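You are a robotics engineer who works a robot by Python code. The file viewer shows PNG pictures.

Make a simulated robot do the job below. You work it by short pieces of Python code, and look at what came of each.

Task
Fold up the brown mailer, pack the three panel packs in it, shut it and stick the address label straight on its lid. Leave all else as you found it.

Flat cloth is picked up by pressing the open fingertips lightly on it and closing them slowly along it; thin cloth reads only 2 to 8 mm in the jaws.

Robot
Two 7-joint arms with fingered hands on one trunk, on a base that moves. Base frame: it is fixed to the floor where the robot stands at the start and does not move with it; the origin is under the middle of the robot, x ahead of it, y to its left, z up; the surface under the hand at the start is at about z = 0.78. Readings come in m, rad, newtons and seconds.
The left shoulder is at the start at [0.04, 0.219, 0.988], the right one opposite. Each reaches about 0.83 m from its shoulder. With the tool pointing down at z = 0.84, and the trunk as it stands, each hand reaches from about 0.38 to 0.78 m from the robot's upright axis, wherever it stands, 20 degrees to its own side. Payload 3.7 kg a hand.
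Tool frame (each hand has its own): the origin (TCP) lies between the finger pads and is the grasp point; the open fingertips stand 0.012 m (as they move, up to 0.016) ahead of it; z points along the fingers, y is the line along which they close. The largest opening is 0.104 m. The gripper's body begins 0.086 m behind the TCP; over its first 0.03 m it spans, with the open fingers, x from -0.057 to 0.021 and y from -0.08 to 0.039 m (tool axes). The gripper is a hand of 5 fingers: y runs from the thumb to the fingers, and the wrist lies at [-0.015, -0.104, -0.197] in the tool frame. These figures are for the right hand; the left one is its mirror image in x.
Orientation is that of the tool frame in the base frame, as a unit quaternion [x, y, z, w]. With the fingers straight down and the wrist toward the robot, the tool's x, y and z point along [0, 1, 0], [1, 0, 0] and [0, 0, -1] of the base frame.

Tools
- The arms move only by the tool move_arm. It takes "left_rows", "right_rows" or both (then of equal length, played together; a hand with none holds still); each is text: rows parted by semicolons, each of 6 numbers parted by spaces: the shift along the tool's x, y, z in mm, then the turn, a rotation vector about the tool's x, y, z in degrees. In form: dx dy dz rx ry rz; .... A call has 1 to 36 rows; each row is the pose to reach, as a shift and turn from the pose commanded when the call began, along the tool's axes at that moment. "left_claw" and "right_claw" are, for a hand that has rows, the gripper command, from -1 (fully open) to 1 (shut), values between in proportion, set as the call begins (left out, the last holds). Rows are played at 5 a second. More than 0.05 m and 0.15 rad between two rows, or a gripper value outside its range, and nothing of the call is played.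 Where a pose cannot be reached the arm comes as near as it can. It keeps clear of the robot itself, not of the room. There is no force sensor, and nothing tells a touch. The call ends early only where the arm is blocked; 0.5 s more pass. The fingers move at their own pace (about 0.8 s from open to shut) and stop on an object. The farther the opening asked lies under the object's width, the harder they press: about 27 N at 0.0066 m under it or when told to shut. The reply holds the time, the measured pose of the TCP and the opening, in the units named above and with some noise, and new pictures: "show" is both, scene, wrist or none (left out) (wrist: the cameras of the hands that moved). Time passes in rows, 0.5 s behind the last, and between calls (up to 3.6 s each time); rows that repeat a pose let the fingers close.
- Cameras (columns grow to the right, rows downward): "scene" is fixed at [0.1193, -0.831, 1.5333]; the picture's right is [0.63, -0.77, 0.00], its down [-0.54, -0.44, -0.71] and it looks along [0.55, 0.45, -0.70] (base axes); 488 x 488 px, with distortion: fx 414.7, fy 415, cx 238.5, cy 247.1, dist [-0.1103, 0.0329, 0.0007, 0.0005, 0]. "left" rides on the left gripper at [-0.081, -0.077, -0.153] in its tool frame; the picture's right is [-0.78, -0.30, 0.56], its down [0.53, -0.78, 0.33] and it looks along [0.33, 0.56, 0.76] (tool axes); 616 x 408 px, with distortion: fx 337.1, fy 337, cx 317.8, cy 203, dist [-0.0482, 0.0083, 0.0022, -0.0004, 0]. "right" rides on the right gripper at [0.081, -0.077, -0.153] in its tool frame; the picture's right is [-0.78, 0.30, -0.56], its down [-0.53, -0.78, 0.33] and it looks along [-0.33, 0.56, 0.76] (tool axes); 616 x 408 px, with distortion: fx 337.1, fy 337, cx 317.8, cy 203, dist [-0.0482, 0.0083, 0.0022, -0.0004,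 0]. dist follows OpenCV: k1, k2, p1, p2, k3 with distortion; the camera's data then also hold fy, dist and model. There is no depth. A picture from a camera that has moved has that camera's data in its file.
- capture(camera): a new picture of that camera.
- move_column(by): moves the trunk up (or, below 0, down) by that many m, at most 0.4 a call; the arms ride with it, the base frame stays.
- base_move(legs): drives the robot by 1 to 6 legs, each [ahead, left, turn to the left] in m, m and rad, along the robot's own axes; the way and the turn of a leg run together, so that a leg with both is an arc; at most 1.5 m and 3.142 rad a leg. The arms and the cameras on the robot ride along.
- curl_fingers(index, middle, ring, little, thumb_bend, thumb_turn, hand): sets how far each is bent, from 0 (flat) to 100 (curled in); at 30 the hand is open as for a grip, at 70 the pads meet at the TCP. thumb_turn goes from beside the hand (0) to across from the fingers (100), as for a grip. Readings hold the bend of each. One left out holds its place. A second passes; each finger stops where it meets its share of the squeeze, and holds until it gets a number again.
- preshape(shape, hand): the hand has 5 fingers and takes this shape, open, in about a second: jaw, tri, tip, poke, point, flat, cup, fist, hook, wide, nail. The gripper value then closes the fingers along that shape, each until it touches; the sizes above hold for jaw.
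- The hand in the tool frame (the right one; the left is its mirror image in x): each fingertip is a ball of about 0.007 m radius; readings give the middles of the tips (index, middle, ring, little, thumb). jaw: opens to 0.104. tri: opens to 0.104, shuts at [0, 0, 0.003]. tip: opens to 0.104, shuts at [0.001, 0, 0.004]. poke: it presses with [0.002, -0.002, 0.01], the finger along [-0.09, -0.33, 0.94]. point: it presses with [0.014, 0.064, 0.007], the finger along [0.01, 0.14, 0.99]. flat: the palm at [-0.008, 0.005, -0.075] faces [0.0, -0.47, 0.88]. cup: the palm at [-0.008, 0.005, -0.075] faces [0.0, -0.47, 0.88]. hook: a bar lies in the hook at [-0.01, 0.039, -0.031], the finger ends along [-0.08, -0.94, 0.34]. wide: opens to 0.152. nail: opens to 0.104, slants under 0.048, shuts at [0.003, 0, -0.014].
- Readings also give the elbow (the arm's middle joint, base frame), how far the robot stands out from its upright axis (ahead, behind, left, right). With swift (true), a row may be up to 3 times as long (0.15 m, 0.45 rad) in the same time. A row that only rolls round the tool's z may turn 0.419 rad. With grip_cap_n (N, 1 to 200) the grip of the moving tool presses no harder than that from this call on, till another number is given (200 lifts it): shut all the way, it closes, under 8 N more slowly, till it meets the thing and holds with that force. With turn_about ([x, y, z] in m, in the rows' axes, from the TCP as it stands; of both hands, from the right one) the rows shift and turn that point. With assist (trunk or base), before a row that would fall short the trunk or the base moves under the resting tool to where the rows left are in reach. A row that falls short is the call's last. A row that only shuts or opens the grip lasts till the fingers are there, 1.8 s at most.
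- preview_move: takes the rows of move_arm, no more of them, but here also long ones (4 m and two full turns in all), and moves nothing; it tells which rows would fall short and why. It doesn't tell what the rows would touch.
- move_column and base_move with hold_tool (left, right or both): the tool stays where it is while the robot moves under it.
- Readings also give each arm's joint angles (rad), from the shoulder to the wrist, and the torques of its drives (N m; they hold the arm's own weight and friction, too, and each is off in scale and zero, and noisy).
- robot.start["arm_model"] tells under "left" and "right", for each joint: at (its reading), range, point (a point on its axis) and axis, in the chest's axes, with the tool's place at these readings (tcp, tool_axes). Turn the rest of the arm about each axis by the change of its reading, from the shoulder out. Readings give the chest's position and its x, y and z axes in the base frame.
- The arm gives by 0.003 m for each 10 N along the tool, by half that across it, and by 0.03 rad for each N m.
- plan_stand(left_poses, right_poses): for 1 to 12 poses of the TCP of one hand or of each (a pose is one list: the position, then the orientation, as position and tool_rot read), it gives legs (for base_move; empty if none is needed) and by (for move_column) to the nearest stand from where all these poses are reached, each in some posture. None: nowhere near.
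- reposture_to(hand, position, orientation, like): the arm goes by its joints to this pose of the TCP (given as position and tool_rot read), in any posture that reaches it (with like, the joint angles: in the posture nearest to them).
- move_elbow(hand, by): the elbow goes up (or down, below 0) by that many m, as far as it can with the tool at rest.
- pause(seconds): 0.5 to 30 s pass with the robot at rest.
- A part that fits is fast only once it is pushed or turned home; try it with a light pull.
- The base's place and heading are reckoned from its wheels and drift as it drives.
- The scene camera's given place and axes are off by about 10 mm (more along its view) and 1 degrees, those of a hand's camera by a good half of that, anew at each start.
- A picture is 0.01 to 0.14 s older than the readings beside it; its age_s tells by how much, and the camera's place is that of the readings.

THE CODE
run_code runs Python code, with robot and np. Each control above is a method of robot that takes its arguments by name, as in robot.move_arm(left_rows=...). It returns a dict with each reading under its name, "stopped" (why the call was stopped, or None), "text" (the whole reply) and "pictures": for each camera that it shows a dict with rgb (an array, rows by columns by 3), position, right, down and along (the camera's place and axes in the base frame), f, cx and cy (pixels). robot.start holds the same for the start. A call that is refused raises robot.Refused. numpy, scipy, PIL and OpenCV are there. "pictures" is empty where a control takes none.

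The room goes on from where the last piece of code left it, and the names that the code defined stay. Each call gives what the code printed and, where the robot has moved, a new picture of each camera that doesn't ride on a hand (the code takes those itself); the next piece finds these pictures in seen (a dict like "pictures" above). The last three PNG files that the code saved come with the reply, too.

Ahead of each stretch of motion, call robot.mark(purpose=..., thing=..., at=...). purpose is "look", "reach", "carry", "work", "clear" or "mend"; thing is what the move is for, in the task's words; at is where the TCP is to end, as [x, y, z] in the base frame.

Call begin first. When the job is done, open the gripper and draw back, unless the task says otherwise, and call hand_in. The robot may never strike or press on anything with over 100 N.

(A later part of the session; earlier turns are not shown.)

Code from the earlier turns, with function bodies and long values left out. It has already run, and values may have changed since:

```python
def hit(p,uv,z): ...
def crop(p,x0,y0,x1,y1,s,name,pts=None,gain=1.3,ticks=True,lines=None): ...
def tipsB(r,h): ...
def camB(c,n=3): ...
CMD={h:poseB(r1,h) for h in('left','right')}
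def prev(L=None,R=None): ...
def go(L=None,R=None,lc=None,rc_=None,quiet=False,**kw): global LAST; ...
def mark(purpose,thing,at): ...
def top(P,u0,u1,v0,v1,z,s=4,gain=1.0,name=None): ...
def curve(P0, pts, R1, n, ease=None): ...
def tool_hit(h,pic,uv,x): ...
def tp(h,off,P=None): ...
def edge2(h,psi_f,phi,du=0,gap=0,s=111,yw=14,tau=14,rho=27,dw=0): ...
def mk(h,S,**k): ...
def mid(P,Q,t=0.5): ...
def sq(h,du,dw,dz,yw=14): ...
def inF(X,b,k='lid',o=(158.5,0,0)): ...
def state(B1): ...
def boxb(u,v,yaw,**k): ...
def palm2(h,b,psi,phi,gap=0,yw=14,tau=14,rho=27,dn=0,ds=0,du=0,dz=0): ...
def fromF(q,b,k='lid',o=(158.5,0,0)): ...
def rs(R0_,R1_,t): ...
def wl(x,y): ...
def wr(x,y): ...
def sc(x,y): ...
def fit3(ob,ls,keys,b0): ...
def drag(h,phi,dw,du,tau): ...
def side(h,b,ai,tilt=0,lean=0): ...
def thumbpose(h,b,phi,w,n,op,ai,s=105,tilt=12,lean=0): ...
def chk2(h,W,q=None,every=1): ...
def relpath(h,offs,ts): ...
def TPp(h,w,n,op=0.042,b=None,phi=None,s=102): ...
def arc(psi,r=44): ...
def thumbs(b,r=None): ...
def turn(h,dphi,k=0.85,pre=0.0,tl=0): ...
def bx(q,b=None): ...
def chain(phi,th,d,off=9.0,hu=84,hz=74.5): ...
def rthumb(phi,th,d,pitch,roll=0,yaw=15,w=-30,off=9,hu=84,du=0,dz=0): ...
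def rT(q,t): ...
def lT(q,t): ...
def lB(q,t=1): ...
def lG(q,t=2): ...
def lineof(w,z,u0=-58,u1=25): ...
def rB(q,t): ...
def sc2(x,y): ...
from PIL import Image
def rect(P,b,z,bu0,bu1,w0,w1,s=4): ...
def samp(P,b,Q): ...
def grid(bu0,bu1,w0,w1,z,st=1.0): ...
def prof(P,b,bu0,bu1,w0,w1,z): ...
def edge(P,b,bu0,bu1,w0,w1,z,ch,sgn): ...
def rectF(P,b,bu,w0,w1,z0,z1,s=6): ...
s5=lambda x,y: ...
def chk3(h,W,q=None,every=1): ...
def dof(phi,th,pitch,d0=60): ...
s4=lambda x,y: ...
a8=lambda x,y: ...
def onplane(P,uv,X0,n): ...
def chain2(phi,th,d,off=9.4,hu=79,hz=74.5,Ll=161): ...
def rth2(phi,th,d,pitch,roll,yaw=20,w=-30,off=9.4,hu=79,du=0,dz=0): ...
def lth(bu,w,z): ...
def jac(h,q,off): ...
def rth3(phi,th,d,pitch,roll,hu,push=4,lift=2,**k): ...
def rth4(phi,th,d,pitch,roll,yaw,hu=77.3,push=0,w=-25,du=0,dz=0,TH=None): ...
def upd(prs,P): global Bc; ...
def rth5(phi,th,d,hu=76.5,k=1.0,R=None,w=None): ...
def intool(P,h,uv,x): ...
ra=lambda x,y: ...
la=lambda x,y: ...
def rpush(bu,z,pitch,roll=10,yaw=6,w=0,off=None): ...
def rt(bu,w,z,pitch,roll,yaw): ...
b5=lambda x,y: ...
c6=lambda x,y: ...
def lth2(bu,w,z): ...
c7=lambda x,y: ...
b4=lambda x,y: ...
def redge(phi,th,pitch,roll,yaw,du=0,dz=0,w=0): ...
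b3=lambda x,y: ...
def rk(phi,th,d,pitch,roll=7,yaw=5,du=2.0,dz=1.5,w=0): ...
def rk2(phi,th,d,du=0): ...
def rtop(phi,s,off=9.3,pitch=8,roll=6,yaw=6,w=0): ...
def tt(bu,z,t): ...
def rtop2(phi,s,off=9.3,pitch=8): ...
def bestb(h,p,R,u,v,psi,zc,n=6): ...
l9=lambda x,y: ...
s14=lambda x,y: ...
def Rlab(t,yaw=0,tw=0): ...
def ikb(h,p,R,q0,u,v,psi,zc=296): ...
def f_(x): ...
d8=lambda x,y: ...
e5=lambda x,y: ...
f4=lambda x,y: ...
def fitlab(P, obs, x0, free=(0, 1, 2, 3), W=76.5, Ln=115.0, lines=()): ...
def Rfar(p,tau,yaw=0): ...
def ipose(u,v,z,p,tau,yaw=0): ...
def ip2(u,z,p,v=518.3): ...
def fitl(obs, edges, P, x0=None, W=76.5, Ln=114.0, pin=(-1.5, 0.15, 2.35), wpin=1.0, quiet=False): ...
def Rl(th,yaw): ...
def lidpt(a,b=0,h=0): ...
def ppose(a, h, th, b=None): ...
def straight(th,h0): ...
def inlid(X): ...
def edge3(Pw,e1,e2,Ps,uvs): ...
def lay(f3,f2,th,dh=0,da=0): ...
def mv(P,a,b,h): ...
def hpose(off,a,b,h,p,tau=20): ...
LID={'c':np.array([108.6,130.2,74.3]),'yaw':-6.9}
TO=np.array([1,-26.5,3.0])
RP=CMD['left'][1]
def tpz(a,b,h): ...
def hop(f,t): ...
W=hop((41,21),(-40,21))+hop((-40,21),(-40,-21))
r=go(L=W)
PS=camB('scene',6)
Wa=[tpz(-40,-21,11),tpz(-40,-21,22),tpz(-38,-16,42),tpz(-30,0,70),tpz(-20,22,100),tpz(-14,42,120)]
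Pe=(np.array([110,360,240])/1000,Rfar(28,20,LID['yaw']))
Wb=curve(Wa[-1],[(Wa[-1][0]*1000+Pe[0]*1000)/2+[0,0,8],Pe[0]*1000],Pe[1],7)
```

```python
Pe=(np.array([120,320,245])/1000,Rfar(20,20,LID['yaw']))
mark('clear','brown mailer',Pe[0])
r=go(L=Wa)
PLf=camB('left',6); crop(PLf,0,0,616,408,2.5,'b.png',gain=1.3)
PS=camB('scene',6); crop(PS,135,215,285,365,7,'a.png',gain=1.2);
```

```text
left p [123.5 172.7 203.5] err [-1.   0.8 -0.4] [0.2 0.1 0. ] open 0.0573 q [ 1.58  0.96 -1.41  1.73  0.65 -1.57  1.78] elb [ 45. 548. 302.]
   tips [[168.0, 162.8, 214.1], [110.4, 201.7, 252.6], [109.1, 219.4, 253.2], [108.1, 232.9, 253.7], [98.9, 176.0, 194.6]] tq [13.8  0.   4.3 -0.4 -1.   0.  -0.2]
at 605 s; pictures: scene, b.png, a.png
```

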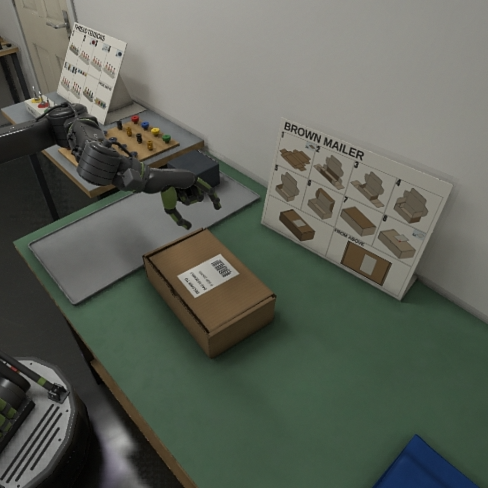

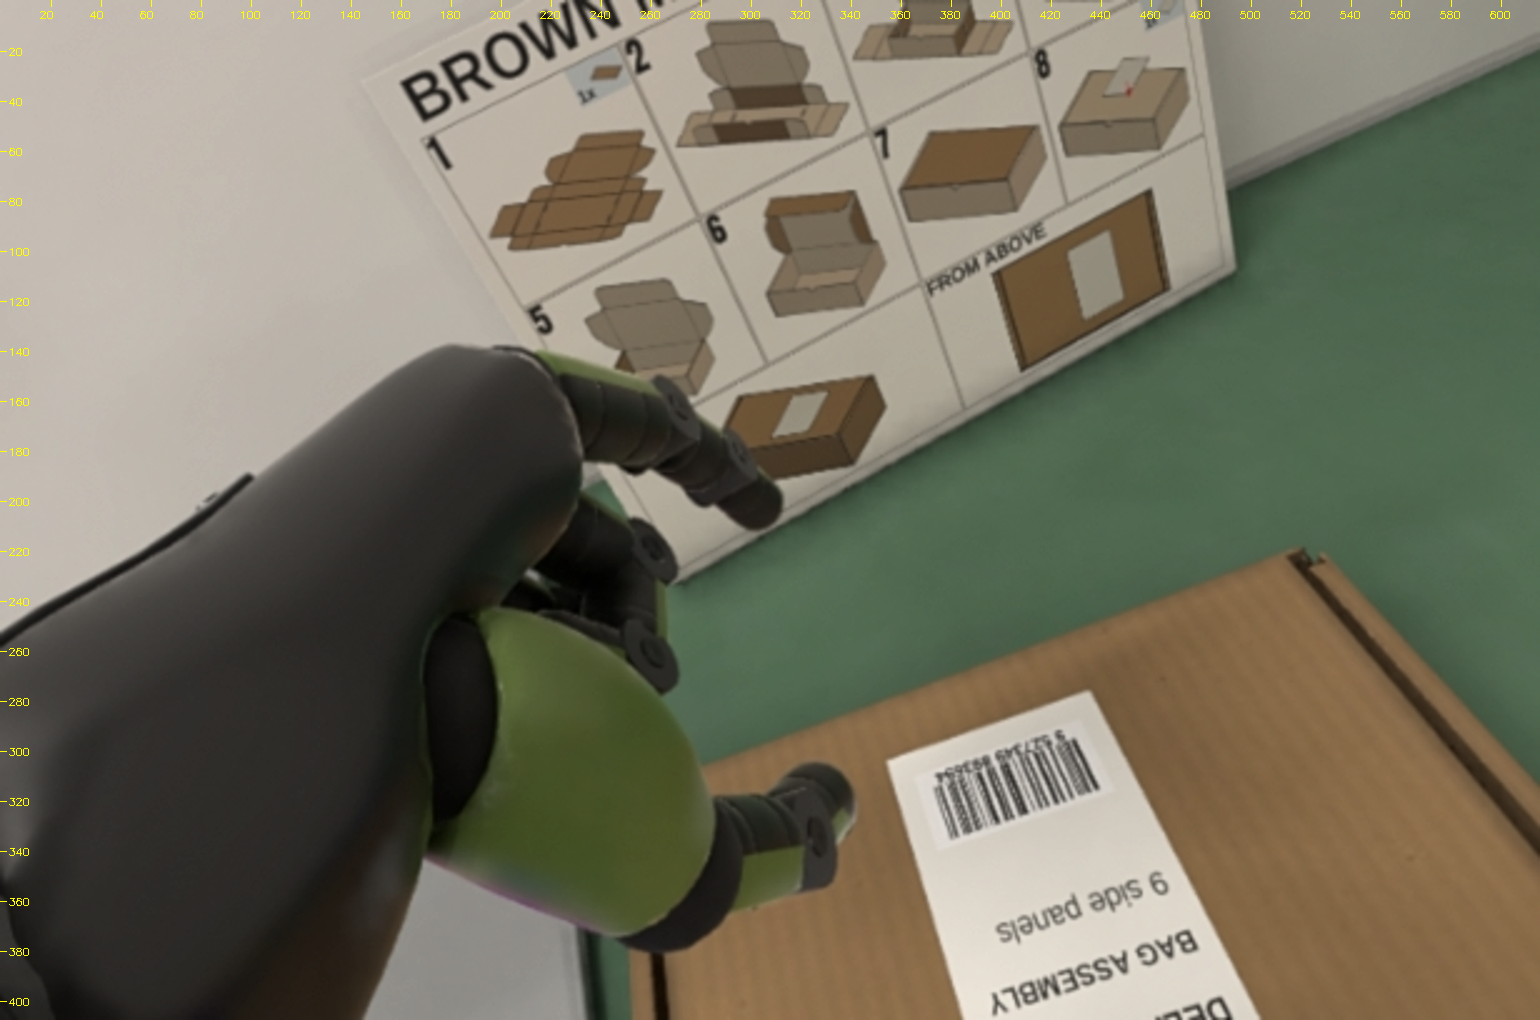

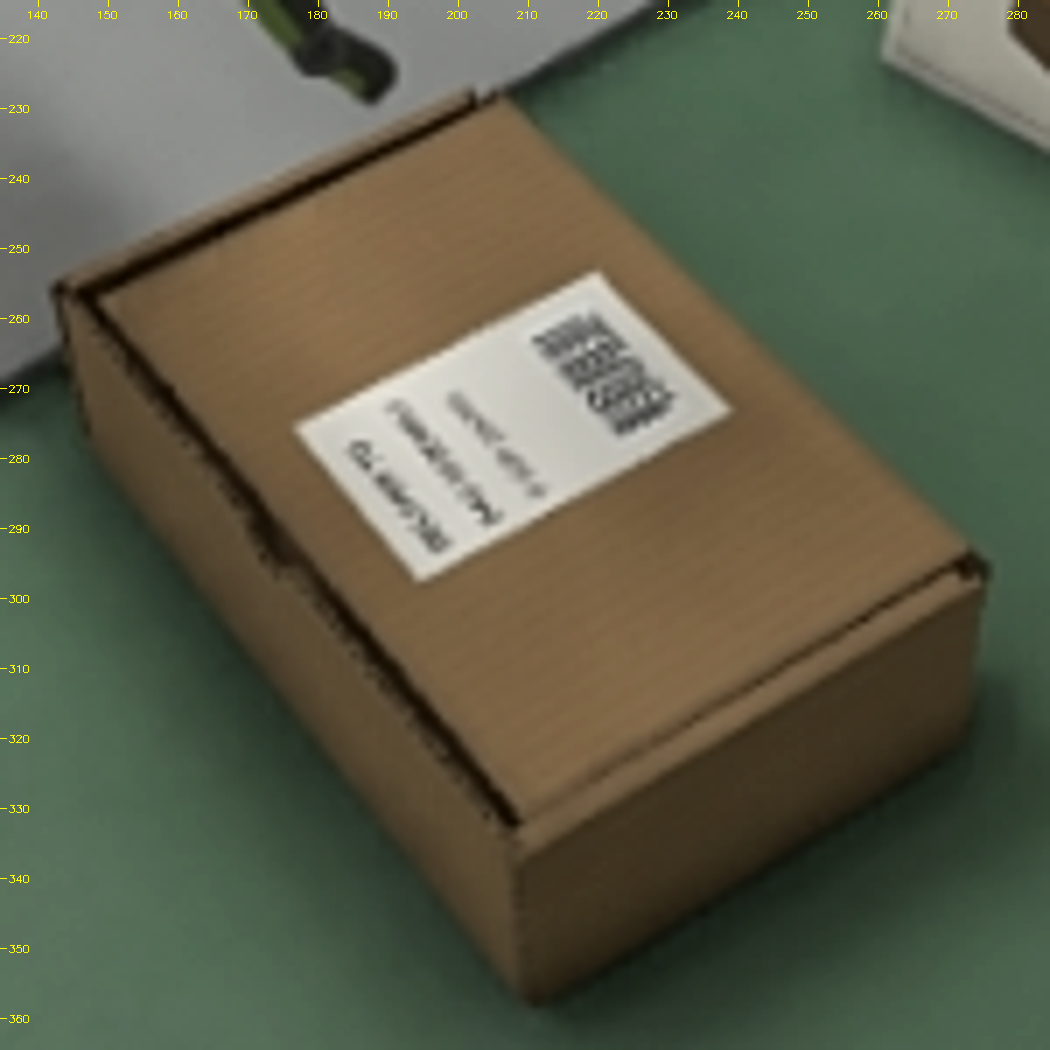

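```python
def ang(a,b): d=b-a; return np.degrees(np.arctan2(d[1],d[0]))
Lw=hit(PLf,[(435.5,275.5),(354.5,304),(503,407),(385,407)],0.076); Bw=hit(PLf,[(514,220.8),(283,306.3),(612,341)],0.0765)
print('wrist: label far edge',ang(Lw[0],Lw[1])-90,'sides',ang(Lw[2],Lw[0]),ang(Lw[3],Lw[1]),' lid back',ang(Bw[0],Bw[1])-90,'side',ang(Bw[2],Bw[0]))
Ls=hit(PS,[(194.6,297.8),(176.6,275.8),(220.2,253),(239.2,273.1)],0.075); Bs=hit(PS,[(208.8,332.3),(148.5,257.8),(206,228.3),(272,293.5)],0.075)
print('scene: label',np.round([ang(Ls[0],Ls[3]),ang(Ls[1],Ls[2]),ang(Ls[0],Ls[1])-90,ang(Ls[3],Ls[2])-90],1),(Ls.mean(0)*1000).round(1),'lid',np.round([ang(Bs[0],Bs[3]),ang(Bs[1],Bs[2]),ang(Bs[0],Bs[1])-90,ang(Bs[3],Bs[2])-90],1),(Bs.mean(0)*1000).round(1))
Wb=curve(CMD['left'],[(CMD['left'][0]*1000+Pe[0]*1000)/2+[0,0,8],Pe[0]*1000],Pe[1],6)
r=go(L=Wb,lc=-1.0,grip_cap_n=200)
PS=camB('scene',8)
S0=robot.start['pictures']['scene']['rgb']
Image.fromarray(np.hstack([S0,PS['rgb']])).resize((1952,976),Image.BICUBIC).save('a.png')
top(PS,0,220,-30,290,0.075*1000,s=4,name='b.png');
```

```text
wrist: label far edge -6.738029829051001 sides -7.504697875173121 -6.964795809960712  lid back -5.980987764118012 side -8.108575070341145
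scene: label [-5.6 -5.2 -7.1 -8. ] [110.4 129.4  75. ] lid [-5.2 -3.5 -6.5 -6.9] [109.  130.2  75. ]
left p [117.8 320.1 244.7] err [-2.2  0.1 -0.3] [-0.2  0.2  0.1] open 0.1023 q [ 1.6   1.44 -1.29  2.2   0.73 -1.58  1.67] elb [ 39. 696. 303.]
   tips [[171.7, 312.8, 261.2], [102.9, 347.3, 281.6], [101.5, 365.1, 282.5], [101.4, 377.1, 284.7], [63.5, 325.7, 223.4]] tq [ 8.3 -0.4  3.9 -1.2 -0.9  0.1 -0.1]
at 607 s; pictures: scene, a.png, b.png
```

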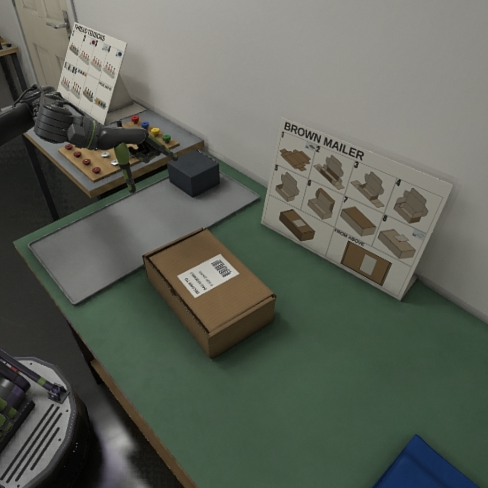

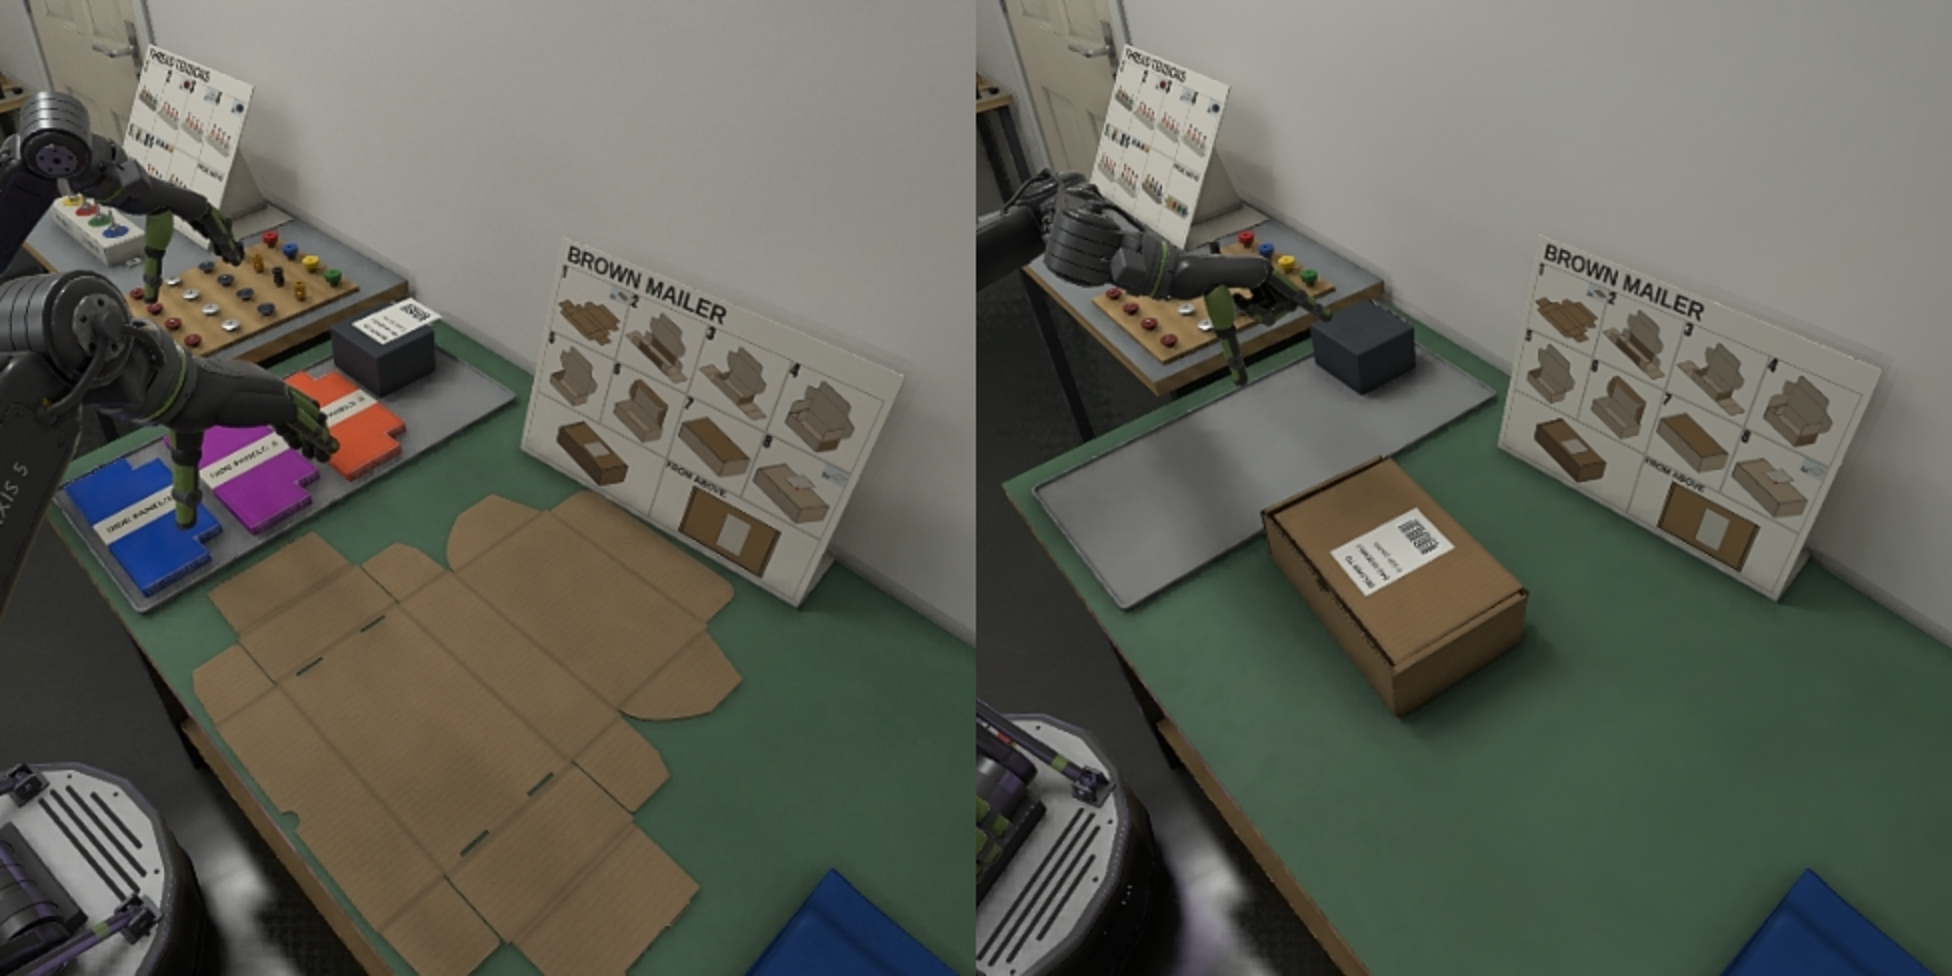

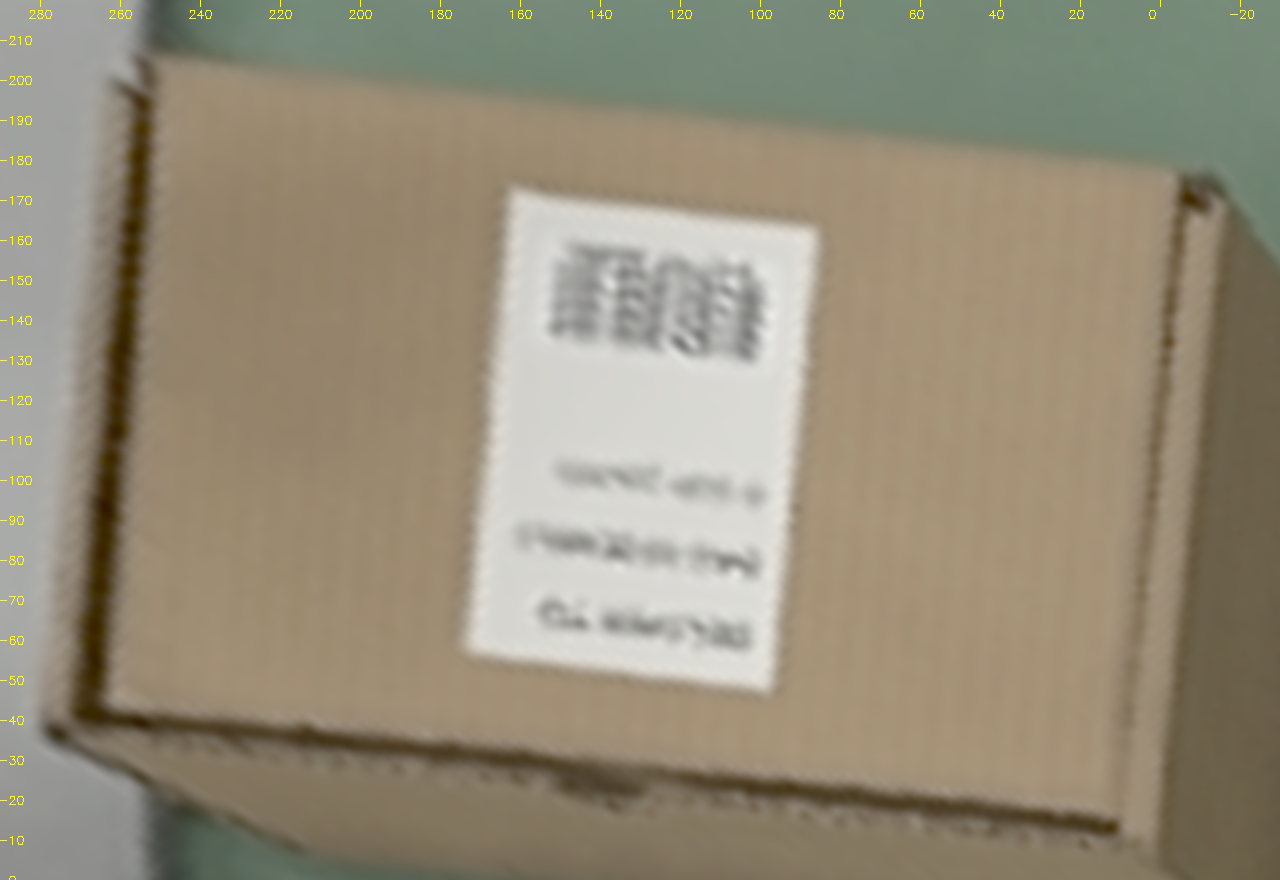

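Request:
hand_in()

```text
Handed in.
```

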